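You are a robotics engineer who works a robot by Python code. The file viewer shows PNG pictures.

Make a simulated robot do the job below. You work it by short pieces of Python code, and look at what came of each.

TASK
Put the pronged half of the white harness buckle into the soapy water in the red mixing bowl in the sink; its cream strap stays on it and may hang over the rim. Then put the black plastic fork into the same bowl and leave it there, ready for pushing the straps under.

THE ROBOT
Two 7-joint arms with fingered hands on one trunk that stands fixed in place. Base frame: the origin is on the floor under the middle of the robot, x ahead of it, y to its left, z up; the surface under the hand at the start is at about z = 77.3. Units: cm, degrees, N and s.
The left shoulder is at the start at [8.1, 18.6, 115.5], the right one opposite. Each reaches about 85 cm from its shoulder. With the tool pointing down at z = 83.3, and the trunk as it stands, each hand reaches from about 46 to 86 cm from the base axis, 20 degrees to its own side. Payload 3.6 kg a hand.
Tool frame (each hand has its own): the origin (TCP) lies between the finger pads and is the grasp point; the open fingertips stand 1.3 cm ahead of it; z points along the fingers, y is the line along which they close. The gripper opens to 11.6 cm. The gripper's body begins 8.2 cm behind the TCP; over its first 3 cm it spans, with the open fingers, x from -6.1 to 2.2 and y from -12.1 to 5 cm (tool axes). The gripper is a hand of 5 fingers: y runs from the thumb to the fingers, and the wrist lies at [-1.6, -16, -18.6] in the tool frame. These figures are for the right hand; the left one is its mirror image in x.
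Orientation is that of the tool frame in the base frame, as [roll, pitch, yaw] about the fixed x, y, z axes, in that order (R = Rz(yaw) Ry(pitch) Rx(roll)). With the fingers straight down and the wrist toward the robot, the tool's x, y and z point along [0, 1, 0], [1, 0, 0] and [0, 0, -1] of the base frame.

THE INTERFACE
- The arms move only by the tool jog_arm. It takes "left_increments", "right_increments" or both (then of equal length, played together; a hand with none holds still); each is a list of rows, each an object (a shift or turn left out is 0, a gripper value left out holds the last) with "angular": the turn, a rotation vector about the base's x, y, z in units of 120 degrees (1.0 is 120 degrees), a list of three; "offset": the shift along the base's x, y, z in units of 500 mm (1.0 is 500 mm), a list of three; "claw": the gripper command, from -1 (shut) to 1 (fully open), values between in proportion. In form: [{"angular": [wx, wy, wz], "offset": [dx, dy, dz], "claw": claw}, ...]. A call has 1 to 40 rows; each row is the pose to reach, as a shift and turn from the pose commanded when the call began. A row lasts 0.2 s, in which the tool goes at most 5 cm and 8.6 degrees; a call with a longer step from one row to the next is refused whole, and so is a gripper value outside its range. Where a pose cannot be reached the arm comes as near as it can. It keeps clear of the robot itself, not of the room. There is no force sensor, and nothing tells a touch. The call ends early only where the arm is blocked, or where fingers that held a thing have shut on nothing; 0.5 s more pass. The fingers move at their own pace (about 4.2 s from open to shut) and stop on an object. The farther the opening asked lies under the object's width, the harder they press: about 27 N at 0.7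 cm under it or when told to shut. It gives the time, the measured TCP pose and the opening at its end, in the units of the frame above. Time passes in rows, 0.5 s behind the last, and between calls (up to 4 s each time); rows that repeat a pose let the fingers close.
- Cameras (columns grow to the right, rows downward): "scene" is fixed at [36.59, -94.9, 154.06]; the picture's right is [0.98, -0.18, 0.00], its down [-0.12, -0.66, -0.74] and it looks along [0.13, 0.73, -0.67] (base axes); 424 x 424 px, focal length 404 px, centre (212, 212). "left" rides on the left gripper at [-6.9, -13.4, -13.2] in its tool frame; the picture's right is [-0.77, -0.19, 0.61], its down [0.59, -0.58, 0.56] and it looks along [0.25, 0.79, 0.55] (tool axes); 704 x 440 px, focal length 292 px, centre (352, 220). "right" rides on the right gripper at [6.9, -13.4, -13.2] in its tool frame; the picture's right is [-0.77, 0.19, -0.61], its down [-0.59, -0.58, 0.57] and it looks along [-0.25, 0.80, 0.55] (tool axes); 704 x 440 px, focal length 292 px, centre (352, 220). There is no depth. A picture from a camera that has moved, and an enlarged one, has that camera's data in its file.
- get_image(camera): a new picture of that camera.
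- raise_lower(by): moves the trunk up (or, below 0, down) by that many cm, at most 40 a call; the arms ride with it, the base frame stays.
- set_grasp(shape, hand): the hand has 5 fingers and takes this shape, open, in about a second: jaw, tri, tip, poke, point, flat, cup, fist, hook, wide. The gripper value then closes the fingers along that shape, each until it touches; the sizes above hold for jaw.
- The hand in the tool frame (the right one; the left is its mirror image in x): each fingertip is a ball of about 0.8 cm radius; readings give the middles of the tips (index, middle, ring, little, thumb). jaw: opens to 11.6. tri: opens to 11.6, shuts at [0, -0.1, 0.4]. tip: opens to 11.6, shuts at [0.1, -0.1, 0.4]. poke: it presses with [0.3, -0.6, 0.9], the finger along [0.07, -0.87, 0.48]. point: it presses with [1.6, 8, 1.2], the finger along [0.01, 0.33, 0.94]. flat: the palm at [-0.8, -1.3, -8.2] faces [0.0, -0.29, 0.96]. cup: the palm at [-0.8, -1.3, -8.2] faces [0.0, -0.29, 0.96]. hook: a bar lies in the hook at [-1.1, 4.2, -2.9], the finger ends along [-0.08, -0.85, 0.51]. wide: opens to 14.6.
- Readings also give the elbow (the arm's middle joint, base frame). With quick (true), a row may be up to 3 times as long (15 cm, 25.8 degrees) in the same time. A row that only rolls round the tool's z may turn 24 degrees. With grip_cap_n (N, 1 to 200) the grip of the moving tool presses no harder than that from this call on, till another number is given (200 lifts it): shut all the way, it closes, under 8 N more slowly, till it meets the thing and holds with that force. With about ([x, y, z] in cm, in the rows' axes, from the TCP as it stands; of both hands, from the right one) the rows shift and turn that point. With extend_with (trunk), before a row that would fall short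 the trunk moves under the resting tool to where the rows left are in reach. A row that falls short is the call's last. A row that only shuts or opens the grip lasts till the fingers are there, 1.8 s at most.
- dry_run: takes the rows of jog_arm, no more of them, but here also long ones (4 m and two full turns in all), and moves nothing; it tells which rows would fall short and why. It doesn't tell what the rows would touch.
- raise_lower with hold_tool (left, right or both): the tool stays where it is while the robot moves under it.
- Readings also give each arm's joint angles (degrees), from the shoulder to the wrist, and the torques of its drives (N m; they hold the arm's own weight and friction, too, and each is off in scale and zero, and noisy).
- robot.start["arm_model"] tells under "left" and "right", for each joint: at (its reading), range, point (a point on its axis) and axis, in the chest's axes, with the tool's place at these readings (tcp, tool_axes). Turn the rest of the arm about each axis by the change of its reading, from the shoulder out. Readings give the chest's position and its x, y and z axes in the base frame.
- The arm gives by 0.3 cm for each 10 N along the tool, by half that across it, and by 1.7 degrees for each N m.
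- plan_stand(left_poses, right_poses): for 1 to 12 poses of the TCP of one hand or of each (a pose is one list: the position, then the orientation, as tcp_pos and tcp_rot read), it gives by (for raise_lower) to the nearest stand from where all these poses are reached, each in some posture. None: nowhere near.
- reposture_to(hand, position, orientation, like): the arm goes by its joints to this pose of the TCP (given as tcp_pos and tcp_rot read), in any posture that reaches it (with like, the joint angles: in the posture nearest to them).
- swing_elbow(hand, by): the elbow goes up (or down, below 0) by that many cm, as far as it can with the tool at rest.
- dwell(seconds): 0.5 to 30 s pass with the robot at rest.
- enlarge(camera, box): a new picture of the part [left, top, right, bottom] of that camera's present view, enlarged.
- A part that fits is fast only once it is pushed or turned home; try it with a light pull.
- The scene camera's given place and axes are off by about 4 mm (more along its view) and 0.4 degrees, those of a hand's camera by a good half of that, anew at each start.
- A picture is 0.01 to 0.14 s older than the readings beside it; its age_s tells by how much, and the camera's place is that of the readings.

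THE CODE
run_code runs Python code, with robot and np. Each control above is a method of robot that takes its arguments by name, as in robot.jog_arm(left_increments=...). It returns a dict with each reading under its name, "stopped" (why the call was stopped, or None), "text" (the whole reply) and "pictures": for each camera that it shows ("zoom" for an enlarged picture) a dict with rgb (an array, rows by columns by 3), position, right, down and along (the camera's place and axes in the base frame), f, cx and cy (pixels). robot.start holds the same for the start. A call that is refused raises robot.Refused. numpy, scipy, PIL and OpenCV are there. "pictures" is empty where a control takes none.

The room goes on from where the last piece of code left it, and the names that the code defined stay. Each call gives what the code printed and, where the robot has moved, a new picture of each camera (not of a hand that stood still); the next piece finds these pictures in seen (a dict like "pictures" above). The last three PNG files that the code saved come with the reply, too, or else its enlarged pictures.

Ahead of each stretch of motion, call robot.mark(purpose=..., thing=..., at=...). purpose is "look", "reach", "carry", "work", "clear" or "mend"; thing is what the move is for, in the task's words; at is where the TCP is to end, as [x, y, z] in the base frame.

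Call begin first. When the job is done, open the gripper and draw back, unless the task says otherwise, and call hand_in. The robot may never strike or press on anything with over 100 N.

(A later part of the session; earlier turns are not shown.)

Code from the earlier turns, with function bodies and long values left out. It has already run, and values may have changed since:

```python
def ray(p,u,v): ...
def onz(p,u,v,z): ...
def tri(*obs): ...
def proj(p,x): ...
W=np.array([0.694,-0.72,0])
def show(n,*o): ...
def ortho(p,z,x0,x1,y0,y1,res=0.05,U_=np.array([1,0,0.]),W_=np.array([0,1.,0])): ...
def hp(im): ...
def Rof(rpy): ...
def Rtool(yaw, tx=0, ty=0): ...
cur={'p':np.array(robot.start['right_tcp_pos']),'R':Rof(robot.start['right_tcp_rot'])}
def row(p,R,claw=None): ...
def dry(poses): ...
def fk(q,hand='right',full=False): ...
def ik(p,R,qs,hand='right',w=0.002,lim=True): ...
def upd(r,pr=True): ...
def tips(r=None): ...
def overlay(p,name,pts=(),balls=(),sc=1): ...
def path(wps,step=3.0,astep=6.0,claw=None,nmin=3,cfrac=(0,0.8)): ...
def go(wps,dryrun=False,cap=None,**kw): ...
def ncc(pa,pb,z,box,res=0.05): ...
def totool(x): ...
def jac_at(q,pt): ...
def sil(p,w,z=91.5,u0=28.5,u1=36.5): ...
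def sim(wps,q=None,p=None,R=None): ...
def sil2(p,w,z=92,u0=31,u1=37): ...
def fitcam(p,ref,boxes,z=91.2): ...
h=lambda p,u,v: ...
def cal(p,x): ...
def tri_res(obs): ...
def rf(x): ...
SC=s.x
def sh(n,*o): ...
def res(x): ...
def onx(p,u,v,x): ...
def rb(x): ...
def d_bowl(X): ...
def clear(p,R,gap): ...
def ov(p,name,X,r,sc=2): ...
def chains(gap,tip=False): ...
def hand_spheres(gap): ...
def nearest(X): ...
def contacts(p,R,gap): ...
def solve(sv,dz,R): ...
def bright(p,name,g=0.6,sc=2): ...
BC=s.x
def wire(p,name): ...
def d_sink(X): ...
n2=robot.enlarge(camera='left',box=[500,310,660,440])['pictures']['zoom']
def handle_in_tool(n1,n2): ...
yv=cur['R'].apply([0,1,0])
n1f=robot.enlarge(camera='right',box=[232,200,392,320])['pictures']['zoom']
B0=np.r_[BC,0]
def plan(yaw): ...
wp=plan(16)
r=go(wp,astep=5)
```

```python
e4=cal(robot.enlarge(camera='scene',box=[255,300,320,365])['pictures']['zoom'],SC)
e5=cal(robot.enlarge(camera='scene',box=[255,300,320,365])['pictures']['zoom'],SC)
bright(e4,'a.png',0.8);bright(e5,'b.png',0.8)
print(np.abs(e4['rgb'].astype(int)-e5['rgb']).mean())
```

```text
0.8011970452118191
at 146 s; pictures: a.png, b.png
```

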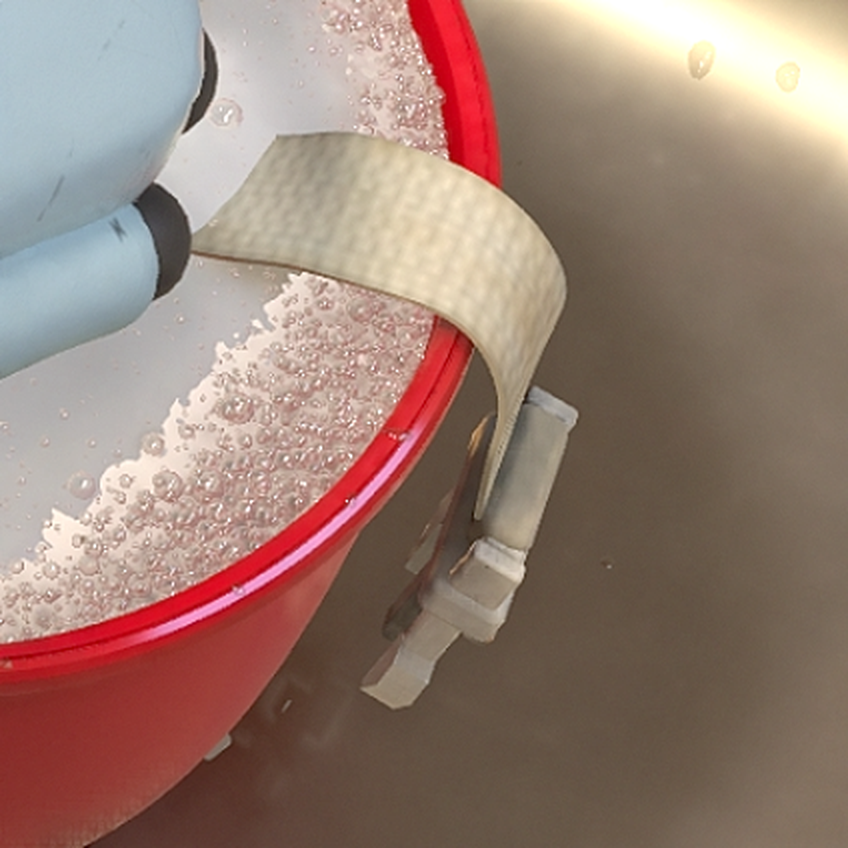

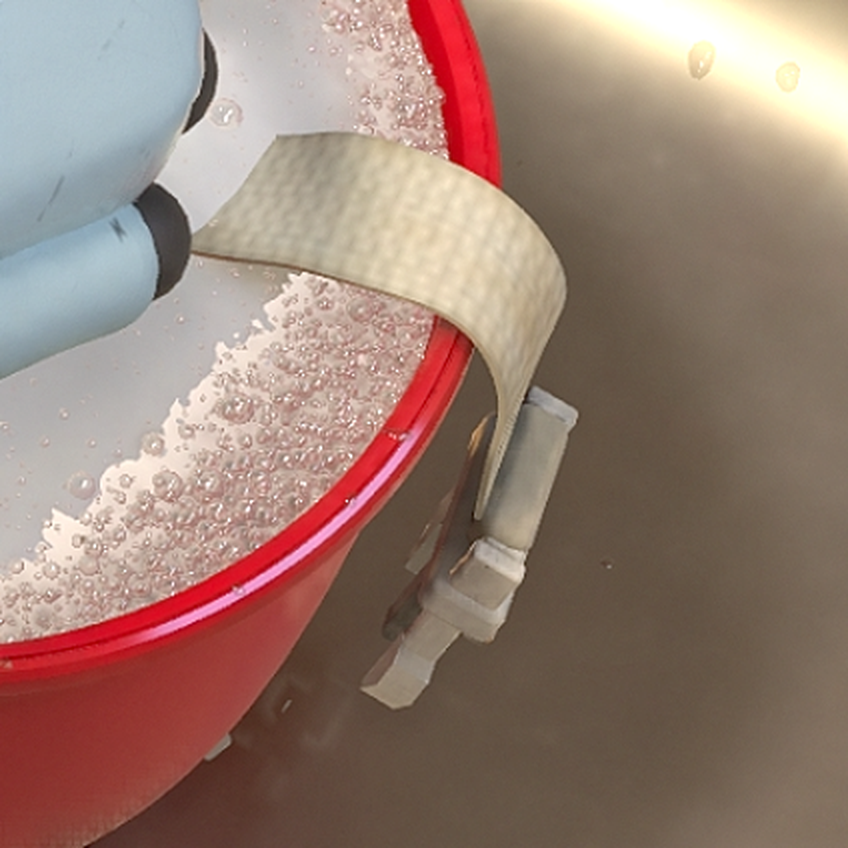

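```python
robot.mark(purpose='mend',thing='black plastic fork',at=[58.6,-11.5,92.9])
yaw=16;d=np.array([np.cos(np.radians(yaw-90)),np.sin(np.radians(yaw-90)),0])
r=go([(B0-7.0*d+[0,0,94],Rtool(yaw,0,44),1.2),(B0-9.5*d+[0,0,100],Rtool(yaw,0,44),1.8)])
m1=robot.enlarge(camera='right',box=[170,150,560,440])['pictures']['zoom']
```

```text
stopped None
time 148.8
right_tcp_pos [48.62, -41.73, 100.15]
right_tcp_rot [-179.9, -43.9, 106.2]
right_gripper_width 0.63
right_shape tri
right_fingertips [[1.06, 0.89, 0.49], [-0.89, 1.0, 0.45], [-2.64, -2.48, -6.29], [-3.72, -2.78, -7.01], [-0.05, -1.29, 0.43]]
right_joint angles [17.0, 62.9, 28.8, 76.3, 106.9, -87.6, -6.3]
right_joint torques [8.94, 15.01, 5.44, 3.58, 1.4, 0.75, 0.01]
right_elbow [13.37, -47.36, 101.52]
chest position [3.9, -0.01, 114.19]
tips [[49.17, -40.42, 100.53], [49.67, -41.77, 99.21], [48.0, -48.44, 102.85], [48.07, -49.75, 102.63], [47.31, -41.84, 99.81]]
at 149 s; pictures: scene, right, 244_zoom.png
```

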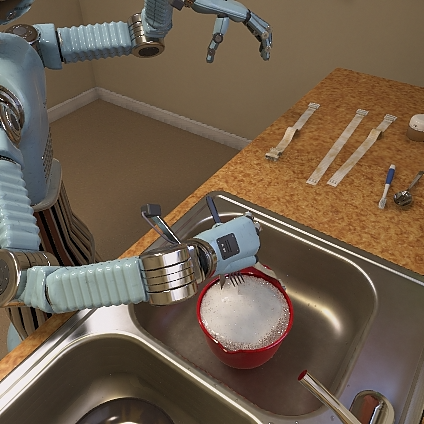

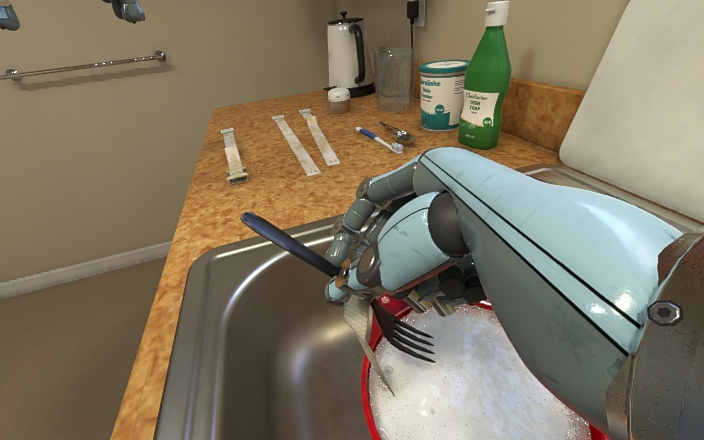

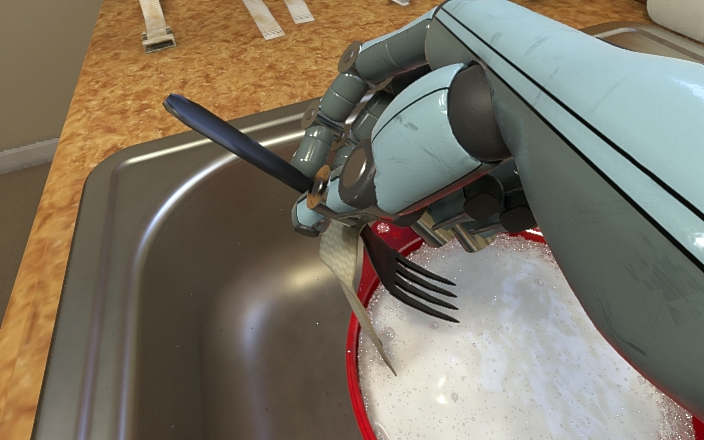

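```python
e4=cal(robot.enlarge(camera='scene',box=[200,225,300,325])['pictures']['zoom'],SC)
d4=robot.enlarge(camera='right',box=[310,260,520,410])['pictures']['zoom']
bright(e4,'a.png',0.8);bright(d4,'b.png',0.8)
```

```text
at 150 s; pictures: a.png, b.png
```

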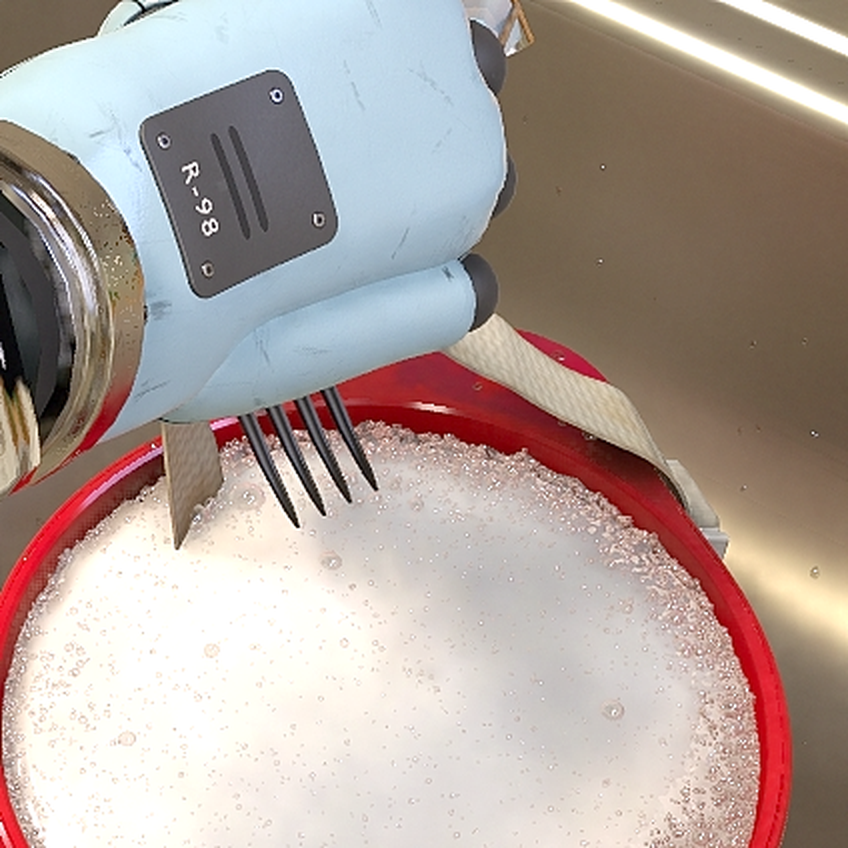

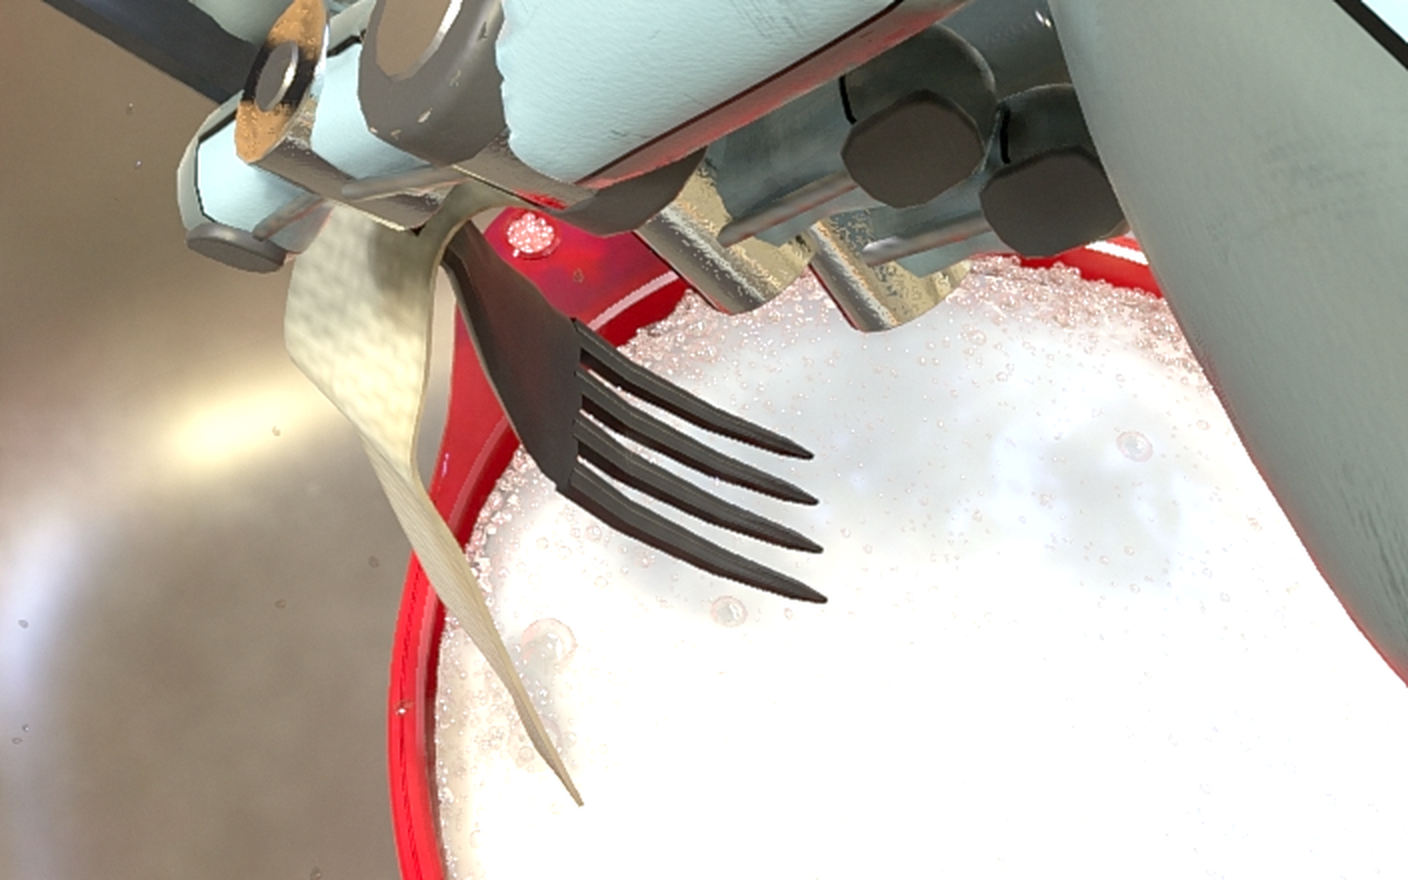

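```python
print('edge contact',onz(e4,635/2,430/2,88.5),'buckle top',onz(e4,690/2,490/2,86.5),'tail entry',onz(e4,197/2,520/2,87.5))
NK=np.array([-3.3,-0.3,0.6]);print('neck',cur['p']+cur['R'].apply(NK))
def nk(p,R,*a):return (np.array(p,float)-R.apply(NK),R)+a
robot.mark(purpose='mend',thing='pronged half of the white harness buckle',at=[50.5,-48,101])
Rk=Rtool(16,0,30)
wk=[nk([52.5,-44.8,99.8],Rtool(16,0,35),1.1),nk([55,-45.8,102],Rk,1.0),nk([55,-46,106],Rk,0.9)]
sim(wk+[nk([51,-51,112],Rk)])
r=go(wk,astep=3)
e4=cal(robot.enlarge(camera='scene',box=[190,190,340,340])['pictures']['zoom'],SC)
d4=robot.enlarge(camera='right',box=[270,250,540,440])['pictures']['zoom']
bright(e4,'a.png',0.9);bright(d4,'b.png',0.9)
```

```text
edge contact [ 59.19734604 -44.35585882  88.5       ] buckle top [ 60.65973383 -44.89084475  86.5       ] tail entry [ 48.35258672 -44.33163977  87.5       ]
neck [ 48.87832668 -43.69822123  97.42982124]
[ 52.1 -42.4 102.2] [ 25.  67.  23.  74. 102. -86.  -8.] 0.0 elbow [ 16.3 -47.4 104.3] w 45.4 wrist [ 40. -58. 117.]
[ 54.6 -43.3 104.2] [ 33.  69.  17.  69.  98. -86. -11.] 0.0 elbow [ 18.6 -47.2 106.6] w 46.9 wrist [ 42. -58. 119.]
[ 54.6 -43.5 108.2] [ 39.  72.  16.  67.  99. -89.  -9.] 0.0 elbow [ 19.6 -47.4 109. ] w 47.7 wrist [ 42. -58. 123.]
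[ 50.6 -48.5 114.2] [ 45.  80.  16.  55. 102. -99. -13.] 0.0 elbow [ 18.9 -48.2 114. ] w 47.8 wrist [ 38. -63. 129.]
stopped None
time 153.1
right_tcp_pos [54.52, -43.45, 108.11]
right_tcp_rot [180.0, -30.4, 105.9]
right_gripper_width 0.62
right_shape tri
right_fingertips [[1.06, 0.89, 0.49], [-0.89, 1.0, 0.45], [-2.64, -2.48, -6.29], [-3.72, -2.78, -7.01], [-0.05, -1.29, 0.43]]
right_joint angles [38.2, 71.9, 16.4, 67.0, 99.3, -89.4, -8.3]
right_joint torques [12.36, 14.84, 5.48, 2.94, 1.14, 0.99, -0.03]
right_elbow [19.51, -47.3, 108.58]
chest position [3.9, -0.02, 114.19]
tips [[55.06, -42.09, 108.22], [55.63, -43.7, 107.27], [53.63, -49.38, 112.2], [53.7, -50.71, 112.27], [53.23, -43.64, 107.71]]
at 153 s; pictures: scene, right, a.png, b.png
```

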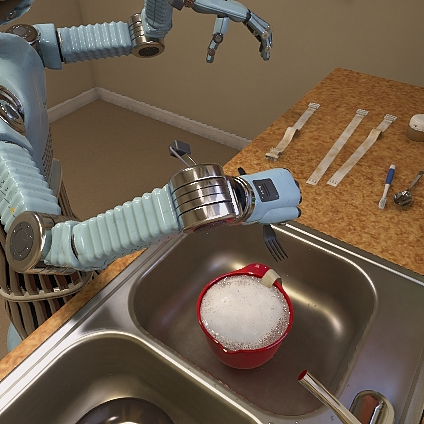

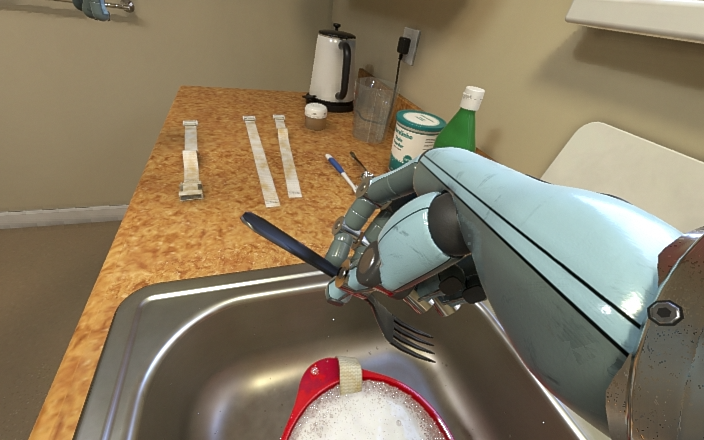

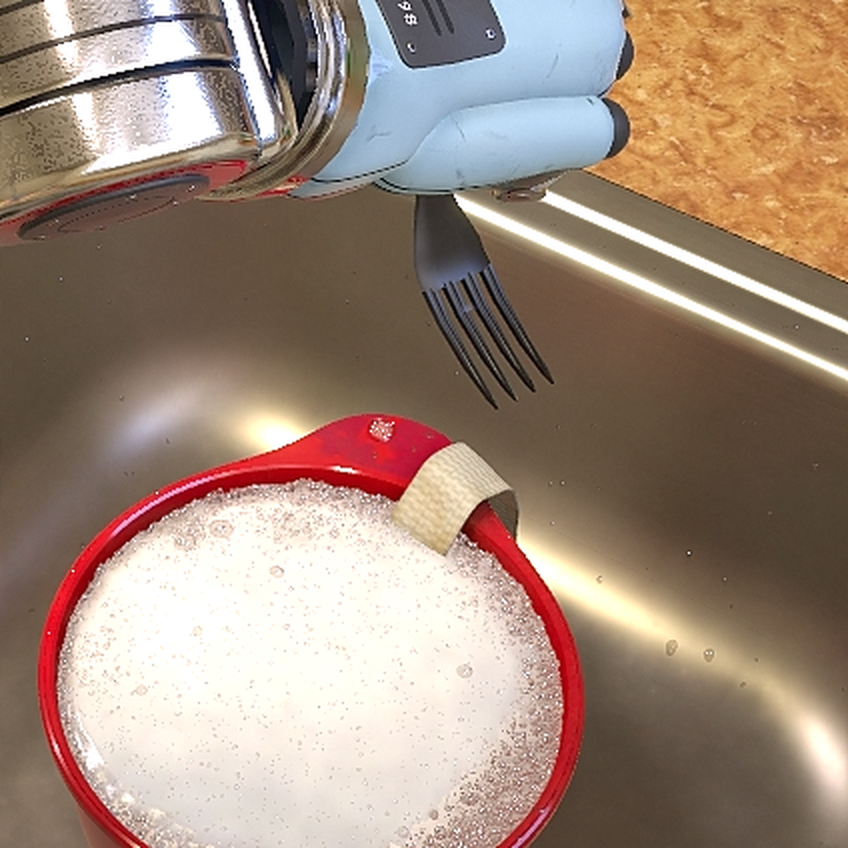

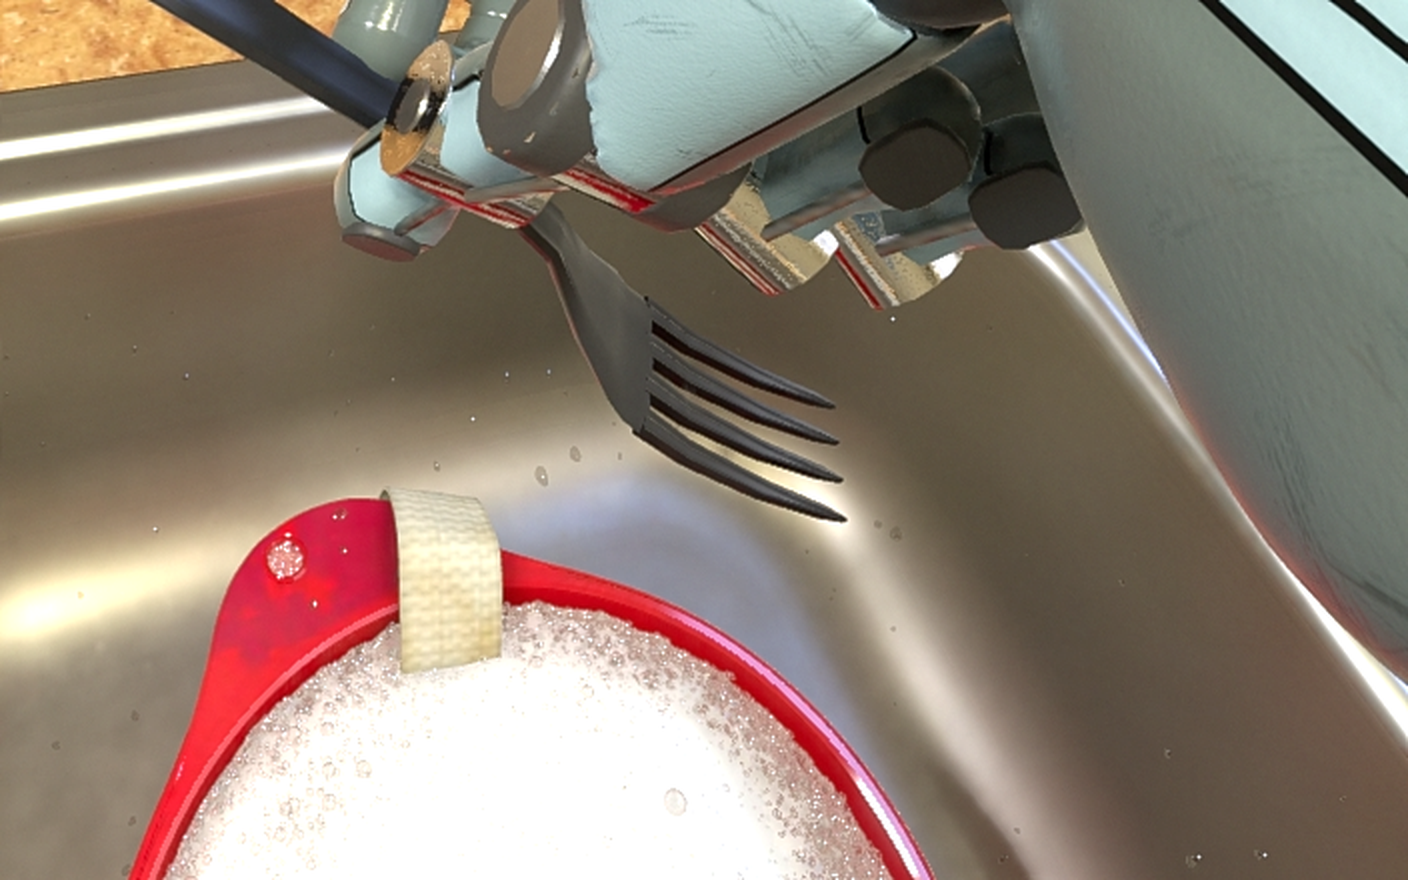

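```python
print(sh('entry L',h(d4,402,672),h(e4,391,516)),sh('entry R',h(d4,500,657),h(e4,446,555)))
d4a,e4a=d4,e4
FP=np.array([58.55,-11.46,92.92]);FR=Rof([179.7,9.1,144.8])
robot.mark(purpose='mend',thing='black plastic fork',at=FP.tolist())
wb=[([57,-29,104.5],Rtool(32,0,12),2.8),([58.8,-14.5,99],Rtool(51,0,-6),2.6),(FP+[0,0,1.5],FR,1.6)]
sim(wb+[(FP,FR)])
r=go(wb,astep=5)
if r['right_elbow'][2]>99.5:
    r=go([(FP,FR)],step=0.7)
n1d=robot.enlarge(camera='right',box=[232,200,392,320])['pictures']['zoom']
e2=robot.enlarge(camera='scene',box=[190,230,340,380])['pictures']['zoom']
```

```text
entry L              [ 55.77 -44.73  87.91] [0.02, 0.02] u 9.11 w 70.91 r 6.59
entry R              [ 57.32 -46.65  87.75] [0.01, 0.01] u 8.90 w 73.37 r 5.40
[ 55.77 -44.73  87.91] [ 57.32 -46.65  87.75]
[ 57.  -29.  104.5] [ 42.  64.   4.  91.  89. -82.  -7.] 0.0 elbow [ 22.7 -45.1 105.9] w 48.2 wrist [ 46. -42. 122.]
[ 58.8 -14.5  99. ] [ 49.  52. -13. 103.  74. -75. -14.] 0.0 elbow [ 27.6 -40.  102.7] w 47.9 wrist [ 48. -27. 118.]
[ 58.6 -11.5  94.4] [ 46.  48. -17. 105.  69. -70. -17.] 0.0 elbow [ 27.1 -38.8 100. ] w 46.7 wrist [ 48. -24. 113.]
[ 58.6 -11.5  92.9] [ 44.  48. -18. 105.  68. -69. -18.] 0.0 elbow [ 26.6 -38.7  99.3] w 46.3 wrist [ 48. -24. 111.]
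stopped None
time 157.6
right_tcp_pos [58.54, -11.4, 94.41]
right_tcp_rot [179.4, 9.1, 144.7]
right_gripper_width 0.62
right_shape tri
right_fingertips [[1.06, 0.89, 0.49], [-0.89, 1.0, 0.45], [-2.64, -2.48, -6.29], [-3.72, -2.78, -7.01], [-0.05, -1.29, 0.43]]
right_joint angles [45.9, 49.5, -18.3, 105.6, 69.4, -69.2, -16.7]
right_joint torques [15.2, 6.82, 6.96, 3.07, 0.18, 1.36, 0.12]
right_elbow [27.17, -39.23, 100.56]
chest position [3.92, 0.02, 114.18]
tips [[58.27, -10.11, 93.77], [59.89, -11.13, 94.12], [58.39, -14.41, 101.01], [58.99, -15.21, 101.89], [57.89, -12.52, 93.98]]
stopped None
time 159.1
right_tcp_pos [58.55, -11.54, 92.94]
right_tcp_rot [180.0, 9.3, 144.7]
right_gripper_width 0.63
right_shape tri
right_fingertips [[1.0, 0.87, 0.39], [-0.89, 1.0, 0.45], [-2.64, -2.48, -6.29], [-3.72, -2.78, -7.01], [-0.05, -1.29, 0.43]]
right_joint angles [44.6, 49.1, -18.9, 105.1, 68.5, -68.0, -17.7]
right_joint torques [14.45, 6.61, 6.01, 3.43, 0.25, 1.0, 0.06]
right_elbow [26.53, -39.08, 99.76]
chest position [3.91, 0.0, 114.18]
tips [[58.3, -10.3, 92.39], [59.9, -11.27, 92.64], [58.41, -14.48, 99.57], [59.02, -15.28, 100.46], [57.9, -12.66, 92.52]]
at 159 s; pictures: scene, right, 254_zoom.png, 255_zoom.png
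```

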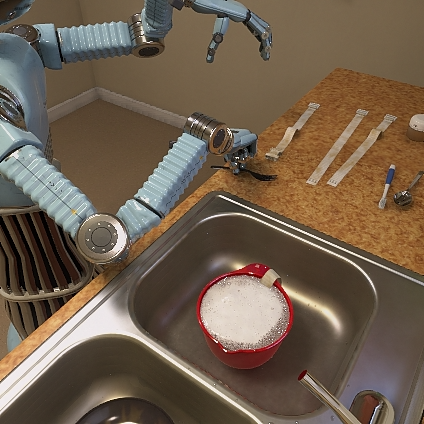

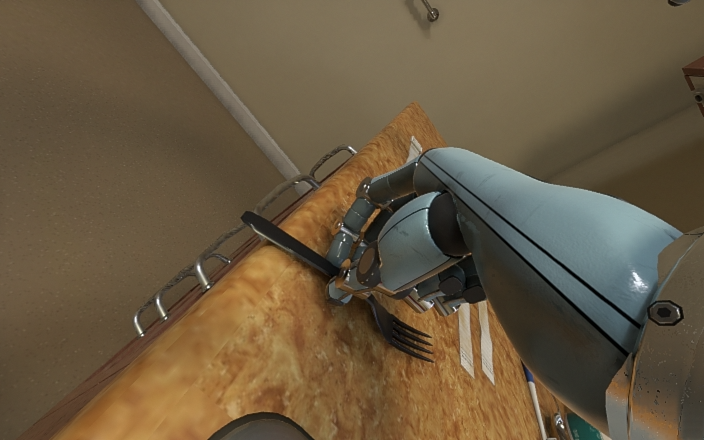

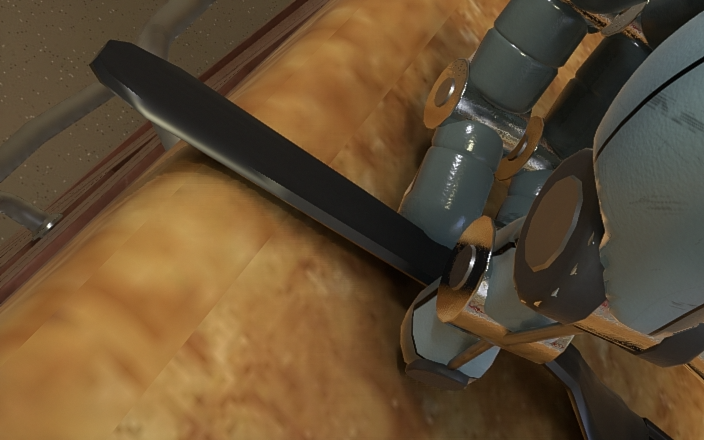

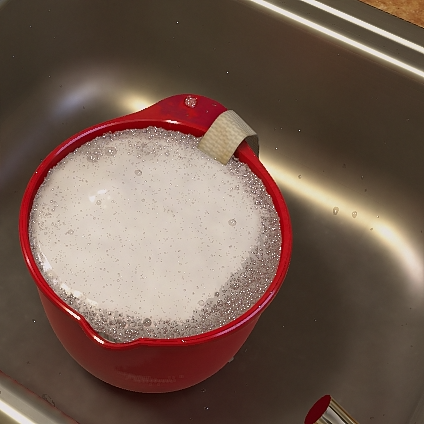

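```python
r=robot.jog_arm(right_increments=[{'claw':-0.45}]);cur['claw']=-0.45;upd(r,False)
FREF=robot.enlarge(camera='right',box=[232,200,392,320])['pictures']['zoom'];FP2=cur['p'].copy();FR2=cur['R'];print(FP2,r['right_tcp_rot'],r['right_gripper_width'])
robot.mark(purpose='mend',thing='pronged half of the white harness buckle, by its cream strap',at=[58.6,-43.9,90])
wl=[(cur['p']+[0,0,4],cur['R'],1.5),([58.6,-19,100.5],Rtool(36,0,-4),2.5),([58.5,-34,100.5],Rtool(-20,6,0),3),([58.4,-43.5,96],Rtool(-48,12,0),2.2)]
sim(wl)
r=go(wl,claw=-0.25,cfrac=(0.3,0.7))
e4=cal(robot.enlarge(camera='scene',box=[240,240,310,310])['pictures']['zoom'],SC)
d4=robot.enlarge(camera='right',box=[190,240,420,420])['pictures']['zoom']
bright(e4,'a.png',0.9);bright(d4,'b.png',0.9)
```

```text
[ 58.51 -11.61  92.87] [179.6, 9.3, 144.7] 3.09
[ 58.5 -11.6  96.9] [ 48.  51. -17. 106.  71. -71. -16.] 0.0 elbow [ 27.7 -39.3 101.7] w 47.5 wrist [ 48. -24. 115.]
[ 58.6 -19.  100.5] [ 46.  58. -10. 108.  69. -76.   1.] 0.0 elbow [ 25.5 -42.3 103.9] w 48.2 wrist [ 46. -29. 119.]
[ 58.5 -34.  100.5] [ 45.  63.  -9. 109.  44. -96.  47.] 0.0 elbow [ 24.  -44.1 105.7] w 48.4 wrist [ 45. -31. 121.]
[ 58.4 -43.5  96. ] [  45.   62.  -11.   94.   36. -102.   60.] 0.0 elbow [ 24.3 -43.8 105.3] w 48.4 wrist [ 49. -36. 118.]
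stopped None
time 166.8
right_tcp_pos [58.43, -43.44, 95.97]
right_tcp_rot [-167.6, -0.1, 42.2]
right_gripper_width 4.19
right_shape tri
right_fingertips [[0.98, 2.92, 0.45], [-0.86, 2.89, 0.34], [-2.62, -2.7, -5.09], [-3.63, -2.92, -5.98], [0.03, -2.82, 0.45]]
right_joint angles [45.6, 63.0, -11.6, 93.6, 36.9, -101.2, 60.3]
right_joint torques [14.79, 11.4, 5.43, 2.93, -0.92, 0.59, 0.02]
right_elbow [24.49, -43.88, 105.58]
chest position [3.91, -0.01, 114.18]
tips [[61.01, -44.82, 94.91], [59.64, -46.05, 95.02], [55.44, -44.06, 101.52], [54.68, -44.72, 102.43], [56.54, -41.31, 96.14]]
at 167 s; pictures: scene, right, a.png, b.png
```

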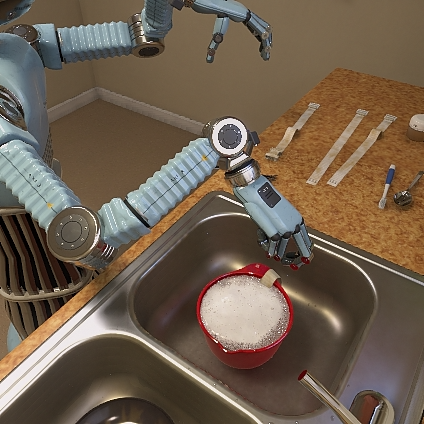

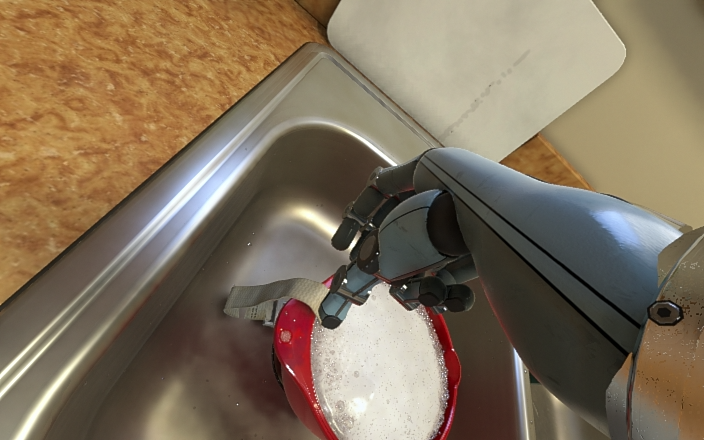

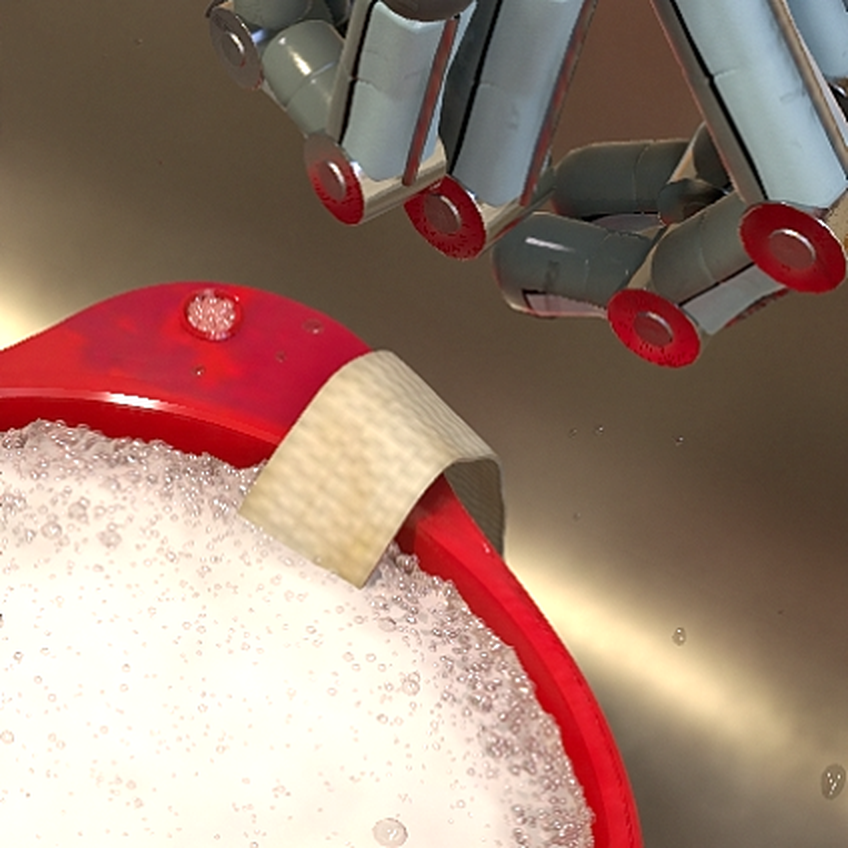

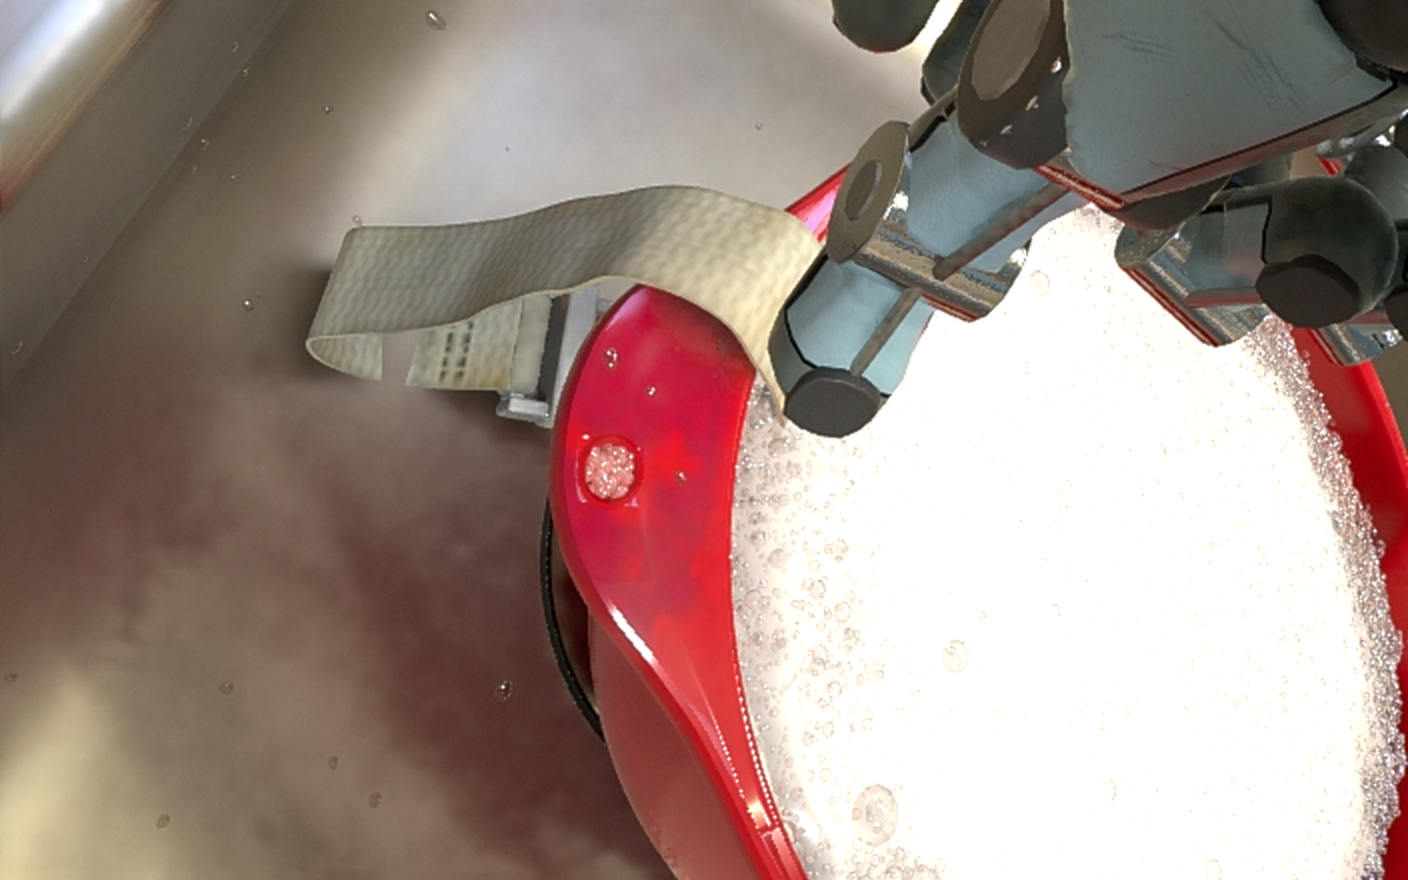

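```python
def curve(pa,A,pb,Bp):
    Bp=np.array(Bp,float);t=np.linspace(0,len(Bp)-1,400);Bd=np.c_[np.interp(t,range(len(Bp)),Bp[:,0]),np.interp(t,range(len(Bp)),Bp[:,1])]
    out=[]
    for a in A:
        oa,da=ray(pa,a[0]/2,a[1]/2);sd=[]
        for b in Bd:
            ob,db=ray(pb,b[0]/2,b[1]/2);n=np.cross(da,db);sd.append((ob-oa)@n/np.linalg.norm(n))
        sd=np.array(sd);ix=np.where(np.diff(np.sign(sd)))[0]
        if not len(ix):ix=[np.abs(sd).argmin()]
        res_=[tri(h(pa,*a),h(pb,*Bd[i])) for i in ix];print(a,[(x.tolist(),e[0],round(float(np.linalg.norm(x[:2]-BC)),1)) for x,e in res_])
nearS=[(241,513),(280,447),(320,390),(350,362),(378,350)];nearR=[(785,425),(760,372),(735,333),(690,300),(640,281),(605,277),(560,292),(500,305),(430,328)]
farS=[(361,588),(395,535),(420,495),(440,470),(465,460),(490,458),(500,475),(505,550)];farR=[(850,290),(820,242),(785,212),(740,197),(690,186),(640,188),(570,200),(480,221),(355,228)]
print('near');curve(e4,nearS,d4,nearR);print('far');curve(e4,farS,d4,farR)
sh('hole',h(e4,212,314),h(d4,610,470));sh('tab drop',h(e4,313,326),h(d4,611,357));sh('tab drop2',h(e4,281,356),h(d4,651,390))
print('near RR');curve(d4a,[(402,672),(400,620),(399,570),(396,530),(385,495)],d4,nearR)
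print('far RR');curve(d4a,[(502,600),(500,555),(492,520),(480,498)],d4,farR)
```

```text
near
(241, 513) [([55.88, -45.03, 87.93], 0.01, 7.6)]
(280, 447) [([56.63, -44.44, 88.8], 0.01, 8.5)]
(320, 390) [([57.44, -43.87, 89.44], 0.0, 9.5)]
(350, 362) [([58.09, -43.42, 89.49], 0.0, 10.3)]
(378, 350) [([58.78, -42.92, 89.07], 0.0, 11.1), ([59.56, -41.11, 86.77], 0.0, 13.0)]
far
(361, 588) [([57.52, -47.09, 88.18], 0.18, 7.5)]
(395, 535) [([57.99, -46.61, 88.84], 0.0, 8.1)]
(420, 495) [([58.5, -46.19, 89.26], 0.0, 8.8)]
(440, 470) [([58.94, -45.85, 89.39], 0.0, 9.3)]
(465, 460) [([59.51, -45.51, 89.11], 0.0, 10.0)]
(490, 458) [([60.23, -44.93, 88.29], 0.0, 10.9), ([61.3, -42.71, 85.31], 0.0, 13.1), ([62.2, -40.82, 82.79], 0.0, 15.0)]
(500, 475) [([60.49, -44.9, 87.73], 0.0, 11.2), ([61.17, -43.48, 85.82], 0.0, 12.5)]
(505, 550) [([60.36, -45.87, 86.94], 0.0, 10.5), ([61.69, -43.16, 83.17], 0.0, 13.1), ([62.18, -42.15, 81.76], 0.0, 14.1)]
hole                 [ 56.32 -41.34  88.71] [0.02, 0.02] u 11.86 w 68.85 r 10.02
tab drop             [ 57.97 -41.92  88.71] [0.02, 0.02] u 12.65 w 70.41 r 9.93
tab drop2            [ 57.25 -42.43  88.67] [0.02, 0.02] u 11.77 w 70.28 r 9.21
near RR
(402, 672) [([60.75, -43.66, 75.67], 0.09, 12.1)]
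(400, 620) [([56.2, -44.26, 89.21], 0.0, 8.4), ([60.39, -43.21, 79.47], 0.0, 12.1)]
(399, 570) [([56.89, -43.77, 89.9], 0.0, 9.2), ([59.92, -42.94, 83.3], 0.0, 11.9)]
(396, 530) [([57.44, -43.32, 90.42], 0.0, 9.9), ([59.55, -42.7, 86.06], 0.0, 11.8)]
(385, 495) [([57.71, -42.78, 91.09], 0.0, 10.5), ([59.36, -42.25, 87.81], 0.0, 12.0)]
far RR
(502, 600) [([57.7, -46.21, 89.55], 0.0, 8.1), ([62.16, -45.73, 80.25], 0.0, 12.2)]
(500, 555) [([58.43, -45.73, 89.96], 0.0, 9.0), ([61.34, -45.35, 84.23], 0.0, 11.7)]
(492, 520) [([58.93, -45.22, 90.28], 0.0, 9.7), ([60.73, -44.93, 86.87], 0.0, 11.3)]
(480, 498) [([58.96, -44.77, 90.86], 0.0, 10.0), ([60.52, -44.49, 87.97], 0.0, 11.4)]
at 167 s; pictures: none, as the robot has not moved
```

```python
A_=np.array([np.cos(np.radians(38)),np.sin(np.radians(38)),0]);B_=np.array([A_[1],-A_[0],0])
ab=lambda q:(round(float((q-B0)@A_),2),round(float((q-B0)@B_),2),round(float(q[2]),2))
print('tab edge S',[ab(onz(e4,u/2,v/2,88.6)) for u,v in [(270,292),(330,318),(368,352),(442,477),(470,520),(503,558),(560,640)]])
print('tab edge R',[ab(onz(d4,u/2,v/2,88.5)) for u,v in [(556,430),(580,355),(635,287),(787,209),(845,168)]])
print('inner top S',[ab(onz(e4,u/2,v/2,88.6)) for u,v in [(100,402),(200,418),(275,445),(420,515),(470,565),(530,650)]])
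print('inner top R',[ab(onz(d4,u/2,v/2,88.6)) for u,v in [(732,520),(740,430),(755,375)]])
def onb(p,u,v,b):
    o,d_=ray(p,u/2,v/2);return o+d_*(b-(o-B0)@B_)/(d_@B_)
print([ab(onb(d4,u,v,-1.7)) for u,v in nearR+[(310,340)]]);print([ab(onb(d4,u,v,0.8)) for u,v in farR])
RS=Rtool(34,2,0);PS=B0+9.35*A_-0.45*B_
ws=[(PS+[0,0,94],Rtool(15,4,0),2),(PS+[0,0,92],RS,1.2),(PS+[0,0,88.9],RS,0.8)]
sim(ws)
```

```text
tab edge S [(11.16, -3.99, 88.6), (11.37, -2.86, 88.6), (11.18, -1.93, 88.6), (9.78, 0.59, 88.6), (9.34, 1.46, 88.6), (9.05, 2.32, 88.6), (8.29, 3.96, 88.6)]
tab edge R [(11.07, -4.28, 88.5), (11.39, -3.1, 88.5), (11.2, -1.61, 88.5), (9.5, 1.39, 88.5), (8.87, 2.89, 88.5)]
inner top S [(7.24, -4.71, 88.6), (8.1, -3.22, 88.6), (8.47, -1.92, 88.6), (8.88, 0.77, 88.6), (8.57, 1.99, 88.6), (7.79, 3.7, 88.6)]
inner top R [(7.75, -3.87, 88.6), (8.35, -2.58, 88.6), (8.57, -1.64, 88.6)]
[(7.36, -1.7, 87.82), (8.64, -1.7, 88.96), (9.57, -1.7, 89.59), (10.53, -1.7, 89.57), (11.3, -1.7, 89.01), (11.7, -1.7, 88.32), (11.92, -1.7, 86.7), (12.35, -1.7, 84.57), (12.79, -1.7, 81.39), (14.23, -1.7, 76.29)]
[(7.68, 0.8, 88.59), (8.89, 0.8, 89.31), (9.77, 0.8, 89.39), (10.49, 0.8, 88.83), (11.22, 0.8, 88.02), (11.75, 0.8, 86.78), (12.4, 0.8, 84.59), (13.24, 0.8, 81.18), (15.04, 0.8, 76.62)]
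[ 58.2 -44.9  94. ] [ 28.  67.   7.  83.  76. -70. -16.] 0.0 elbow [ 17.4 -46.9 103.9] w 45.8 wrist [ 44. -50. 114.]
[ 58.2 -44.9  92. ] [ 34.  63.   7.  67.  88. -77. -47.] 0.0 elbow [ 20.1 -45.6 103.5] w 46.7 wrist [ 46. -55. 111.]
[ 58.2 -44.9  88.9] [ 32.  61.   6.  66.  87. -74. -49.] 0.0 elbow [ 19.8 -45.1 102.2] w 46.2 wrist [ 46. -55. 108.]
at 167 s; pictures: none, as the robot has not moved
```

```python
RS=Rtool(27,2,0);PS=B0+9.45*A_-0.45*B_
robot.mark(purpose='mend',thing='pronged half of the white harness buckle, by its cream strap',at=(PS+[0,0,88.9]).round(1).tolist())
ws=[(PS+[0,0,94],Rtool(8,4,0),2),(PS+[0,0,92],RS,1.2),(PS+[0,0,88.95],RS,0.8)]
r=go(ws,claw=-0.08,astep=7,cfrac=(0,0.5),cap=4)
e4=cal(robot.enlarge(camera='scene',box=[235,240,315,320])['pictures']['zoom'],SC)
d4=robot.enlarge(camera='right',box=[240,190,440,370])['pictures']['zoom']
bright(e4,'a.png',0.9);bright(d4,'b.png',0.9);print([ab(t) for t in tips()[[0,1,4]]])
```

```text
Traceback (most recent call last):
  File "code88", line 5, in <module>
    r=go(ws,claw=-0.08,astep=7,cfrac=(0,0.5),cap=4)
  File "code12", line 26, in go
    r=robot.jog_arm(right_increments=rows,**a)
Refused: row 11 steps farther than a row can; nothing moved
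at 167 s; pictures: scene
```

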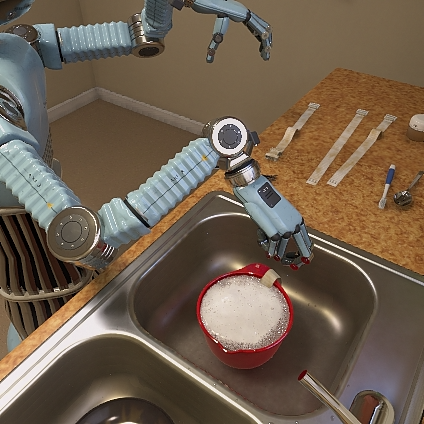

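```python
r=go(ws,claw=-0.08,astep=6,cfrac=(0,0.5),cap=4)
e4=cal(robot.enlarge(camera='scene',box=[235,240,315,320])['pictures']['zoom'],SC)
d4=robot.enlarge(camera='right',box=[240,190,440,370])['pictures']['zoom']
bright(e4,'a.png',0.9);bright(d4,'b.png',0.9);print([ab(t) for t in tips()[[0,1,4]]])
```

```text
stopped None
time 171.0
right_tcp_pos [58.32, -44.84, 89.02]
right_tcp_rot [-178.0, 0.1, 116.9]
right_gripper_width 5.21
right_shape tri
right_fingertips [[1.06, 3.49, 0.38], [-1.06, 3.41, 0.43], [-2.62, -2.7, -5.09], [-3.63, -2.92, -5.98], [0.03, -3.5, 0.46]]
right_joint angles [27.6, 63.1, 5.2, 73.2, 85.3, -67.9, -38.3]
right_joint torques [13.03, 14.06, 6.18, 3.68, 0.76, 1.03, 0.07]
right_elbow [17.97, -46.01, 102.0]
chest position [3.91, -0.02, 114.18]
tips [[60.94, -42.32, 88.52], [61.83, -44.25, 88.47], [57.25, -48.31, 94.21], [57.54, -49.29, 95.1], [55.17, -46.4, 88.68]]
[(13.05, -0.77, 88.52), (12.56, 1.29, 88.47), (5.99, -1.11, 88.68)]
at 171 s; pictures: scene, right, a.png, b.png
```

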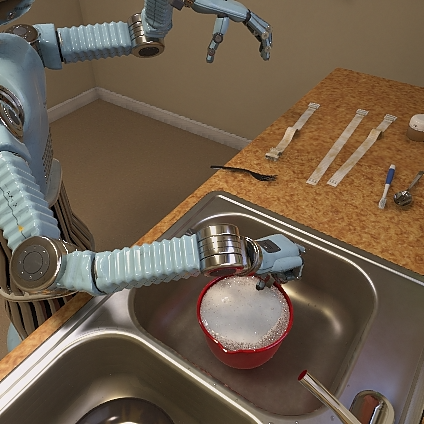

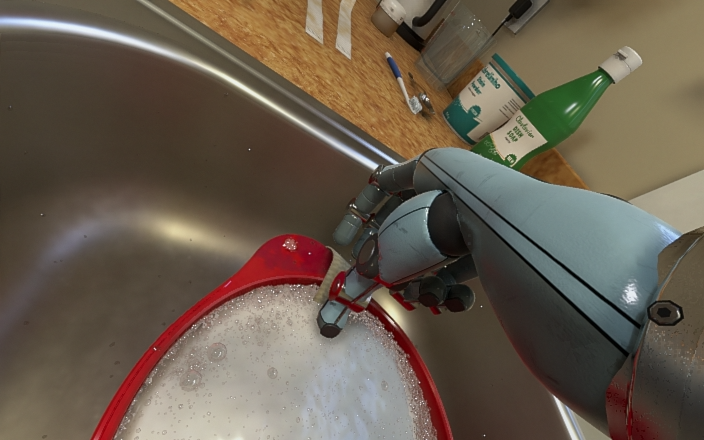

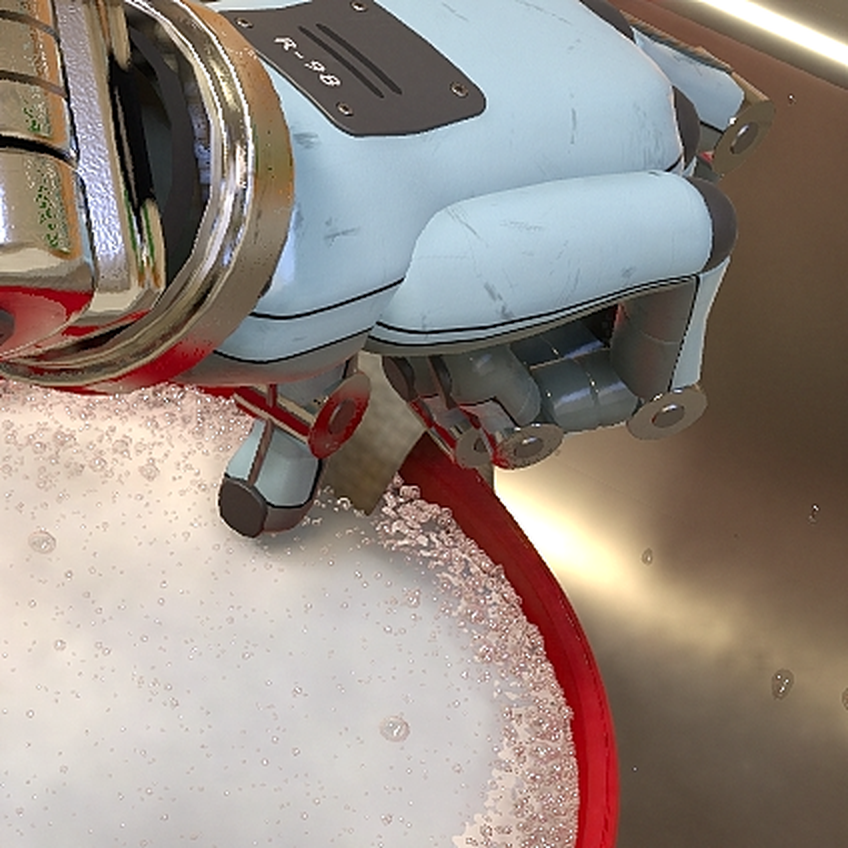

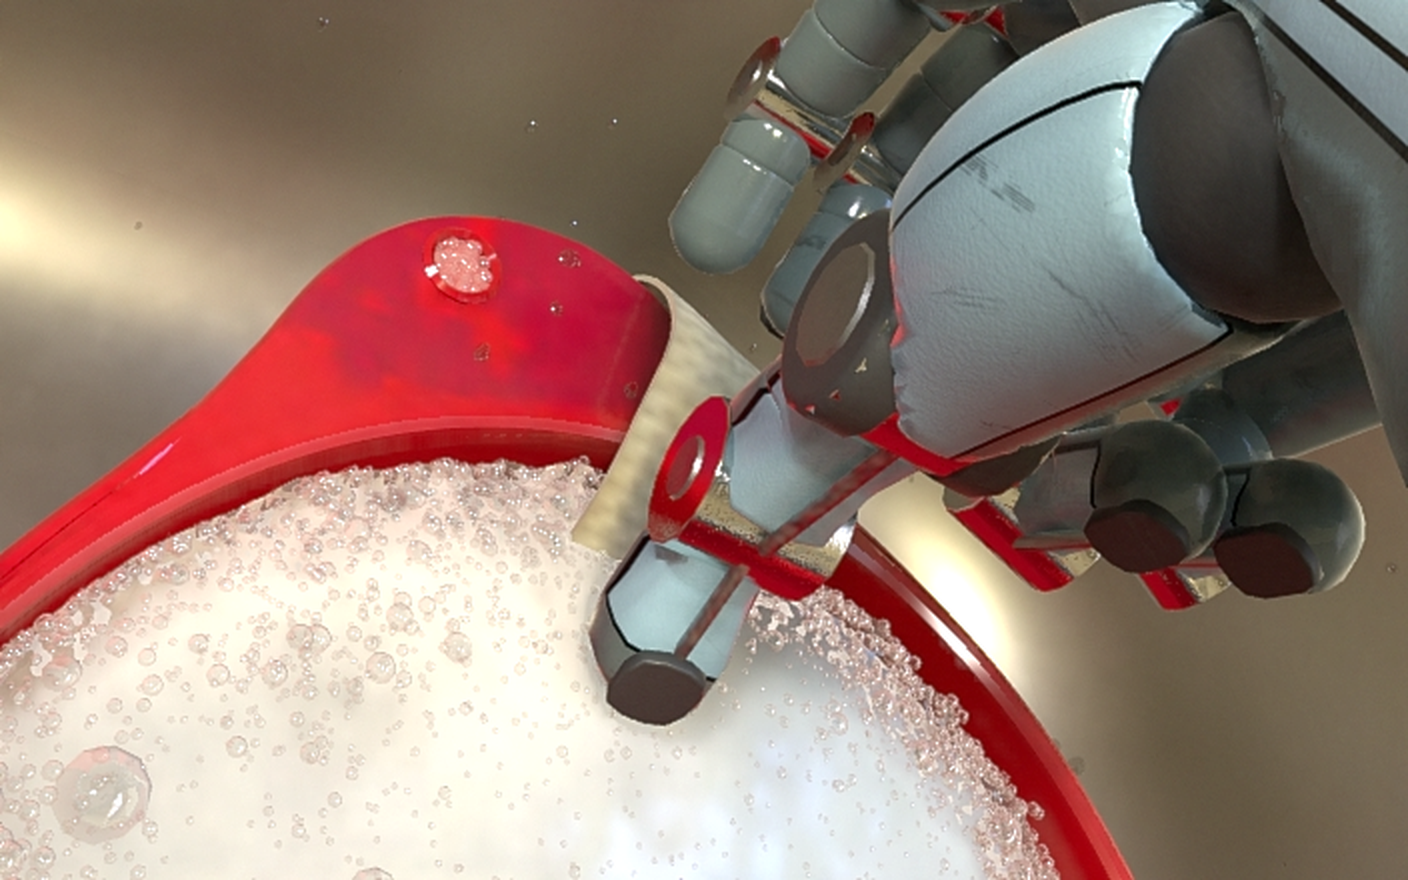

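```python
r=robot.jog_arm(right_increments=[{'claw':-1}]*2,grip_cap_n=4);cur['claw']=-1;upd(r);print([ab(t) for t in tips()[[0,1,4]]])
e4=cal(robot.enlarge(camera='scene',box=[235,240,315,320])['pictures']['zoom'],SC)
d4=robot.enlarge(camera='right',box=[280,200,420,330])['pictures']['zoom']
bright(e4,'a.png',0.9);bright(d4,'b.png',0.9)
```

```text
stopped None
time 173.7
right_tcp_pos [58.37, -44.86, 89.0]
right_tcp_rot [-178.1, 0.1, 116.7]
right_gripper_width 1.35
right_shape tri
right_fingertips [[0.98, 1.89, 0.52], [-0.9, 1.2, 0.46], [-2.53, -2.77, -5.89], [-3.7, -2.79, -6.7], [-0.13, -2.01, 0.4]]
right_joint angles [27.5, 63.1, 5.3, 73.3, 85.3, -67.8, -38.3]
right_joint torques [11.17, 12.86, 5.13, 3.82, 1.0, 0.22, 0.11]
right_elbow [17.97, -46.01, 102.0]
chest position [3.94, -0.03, 114.18]
[(11.49, -0.95, 88.42), (10.45, 0.76, 88.5), (7.45, -0.62, 88.67)]
at 174 s; pictures: scene, right, a.png, b.png
```

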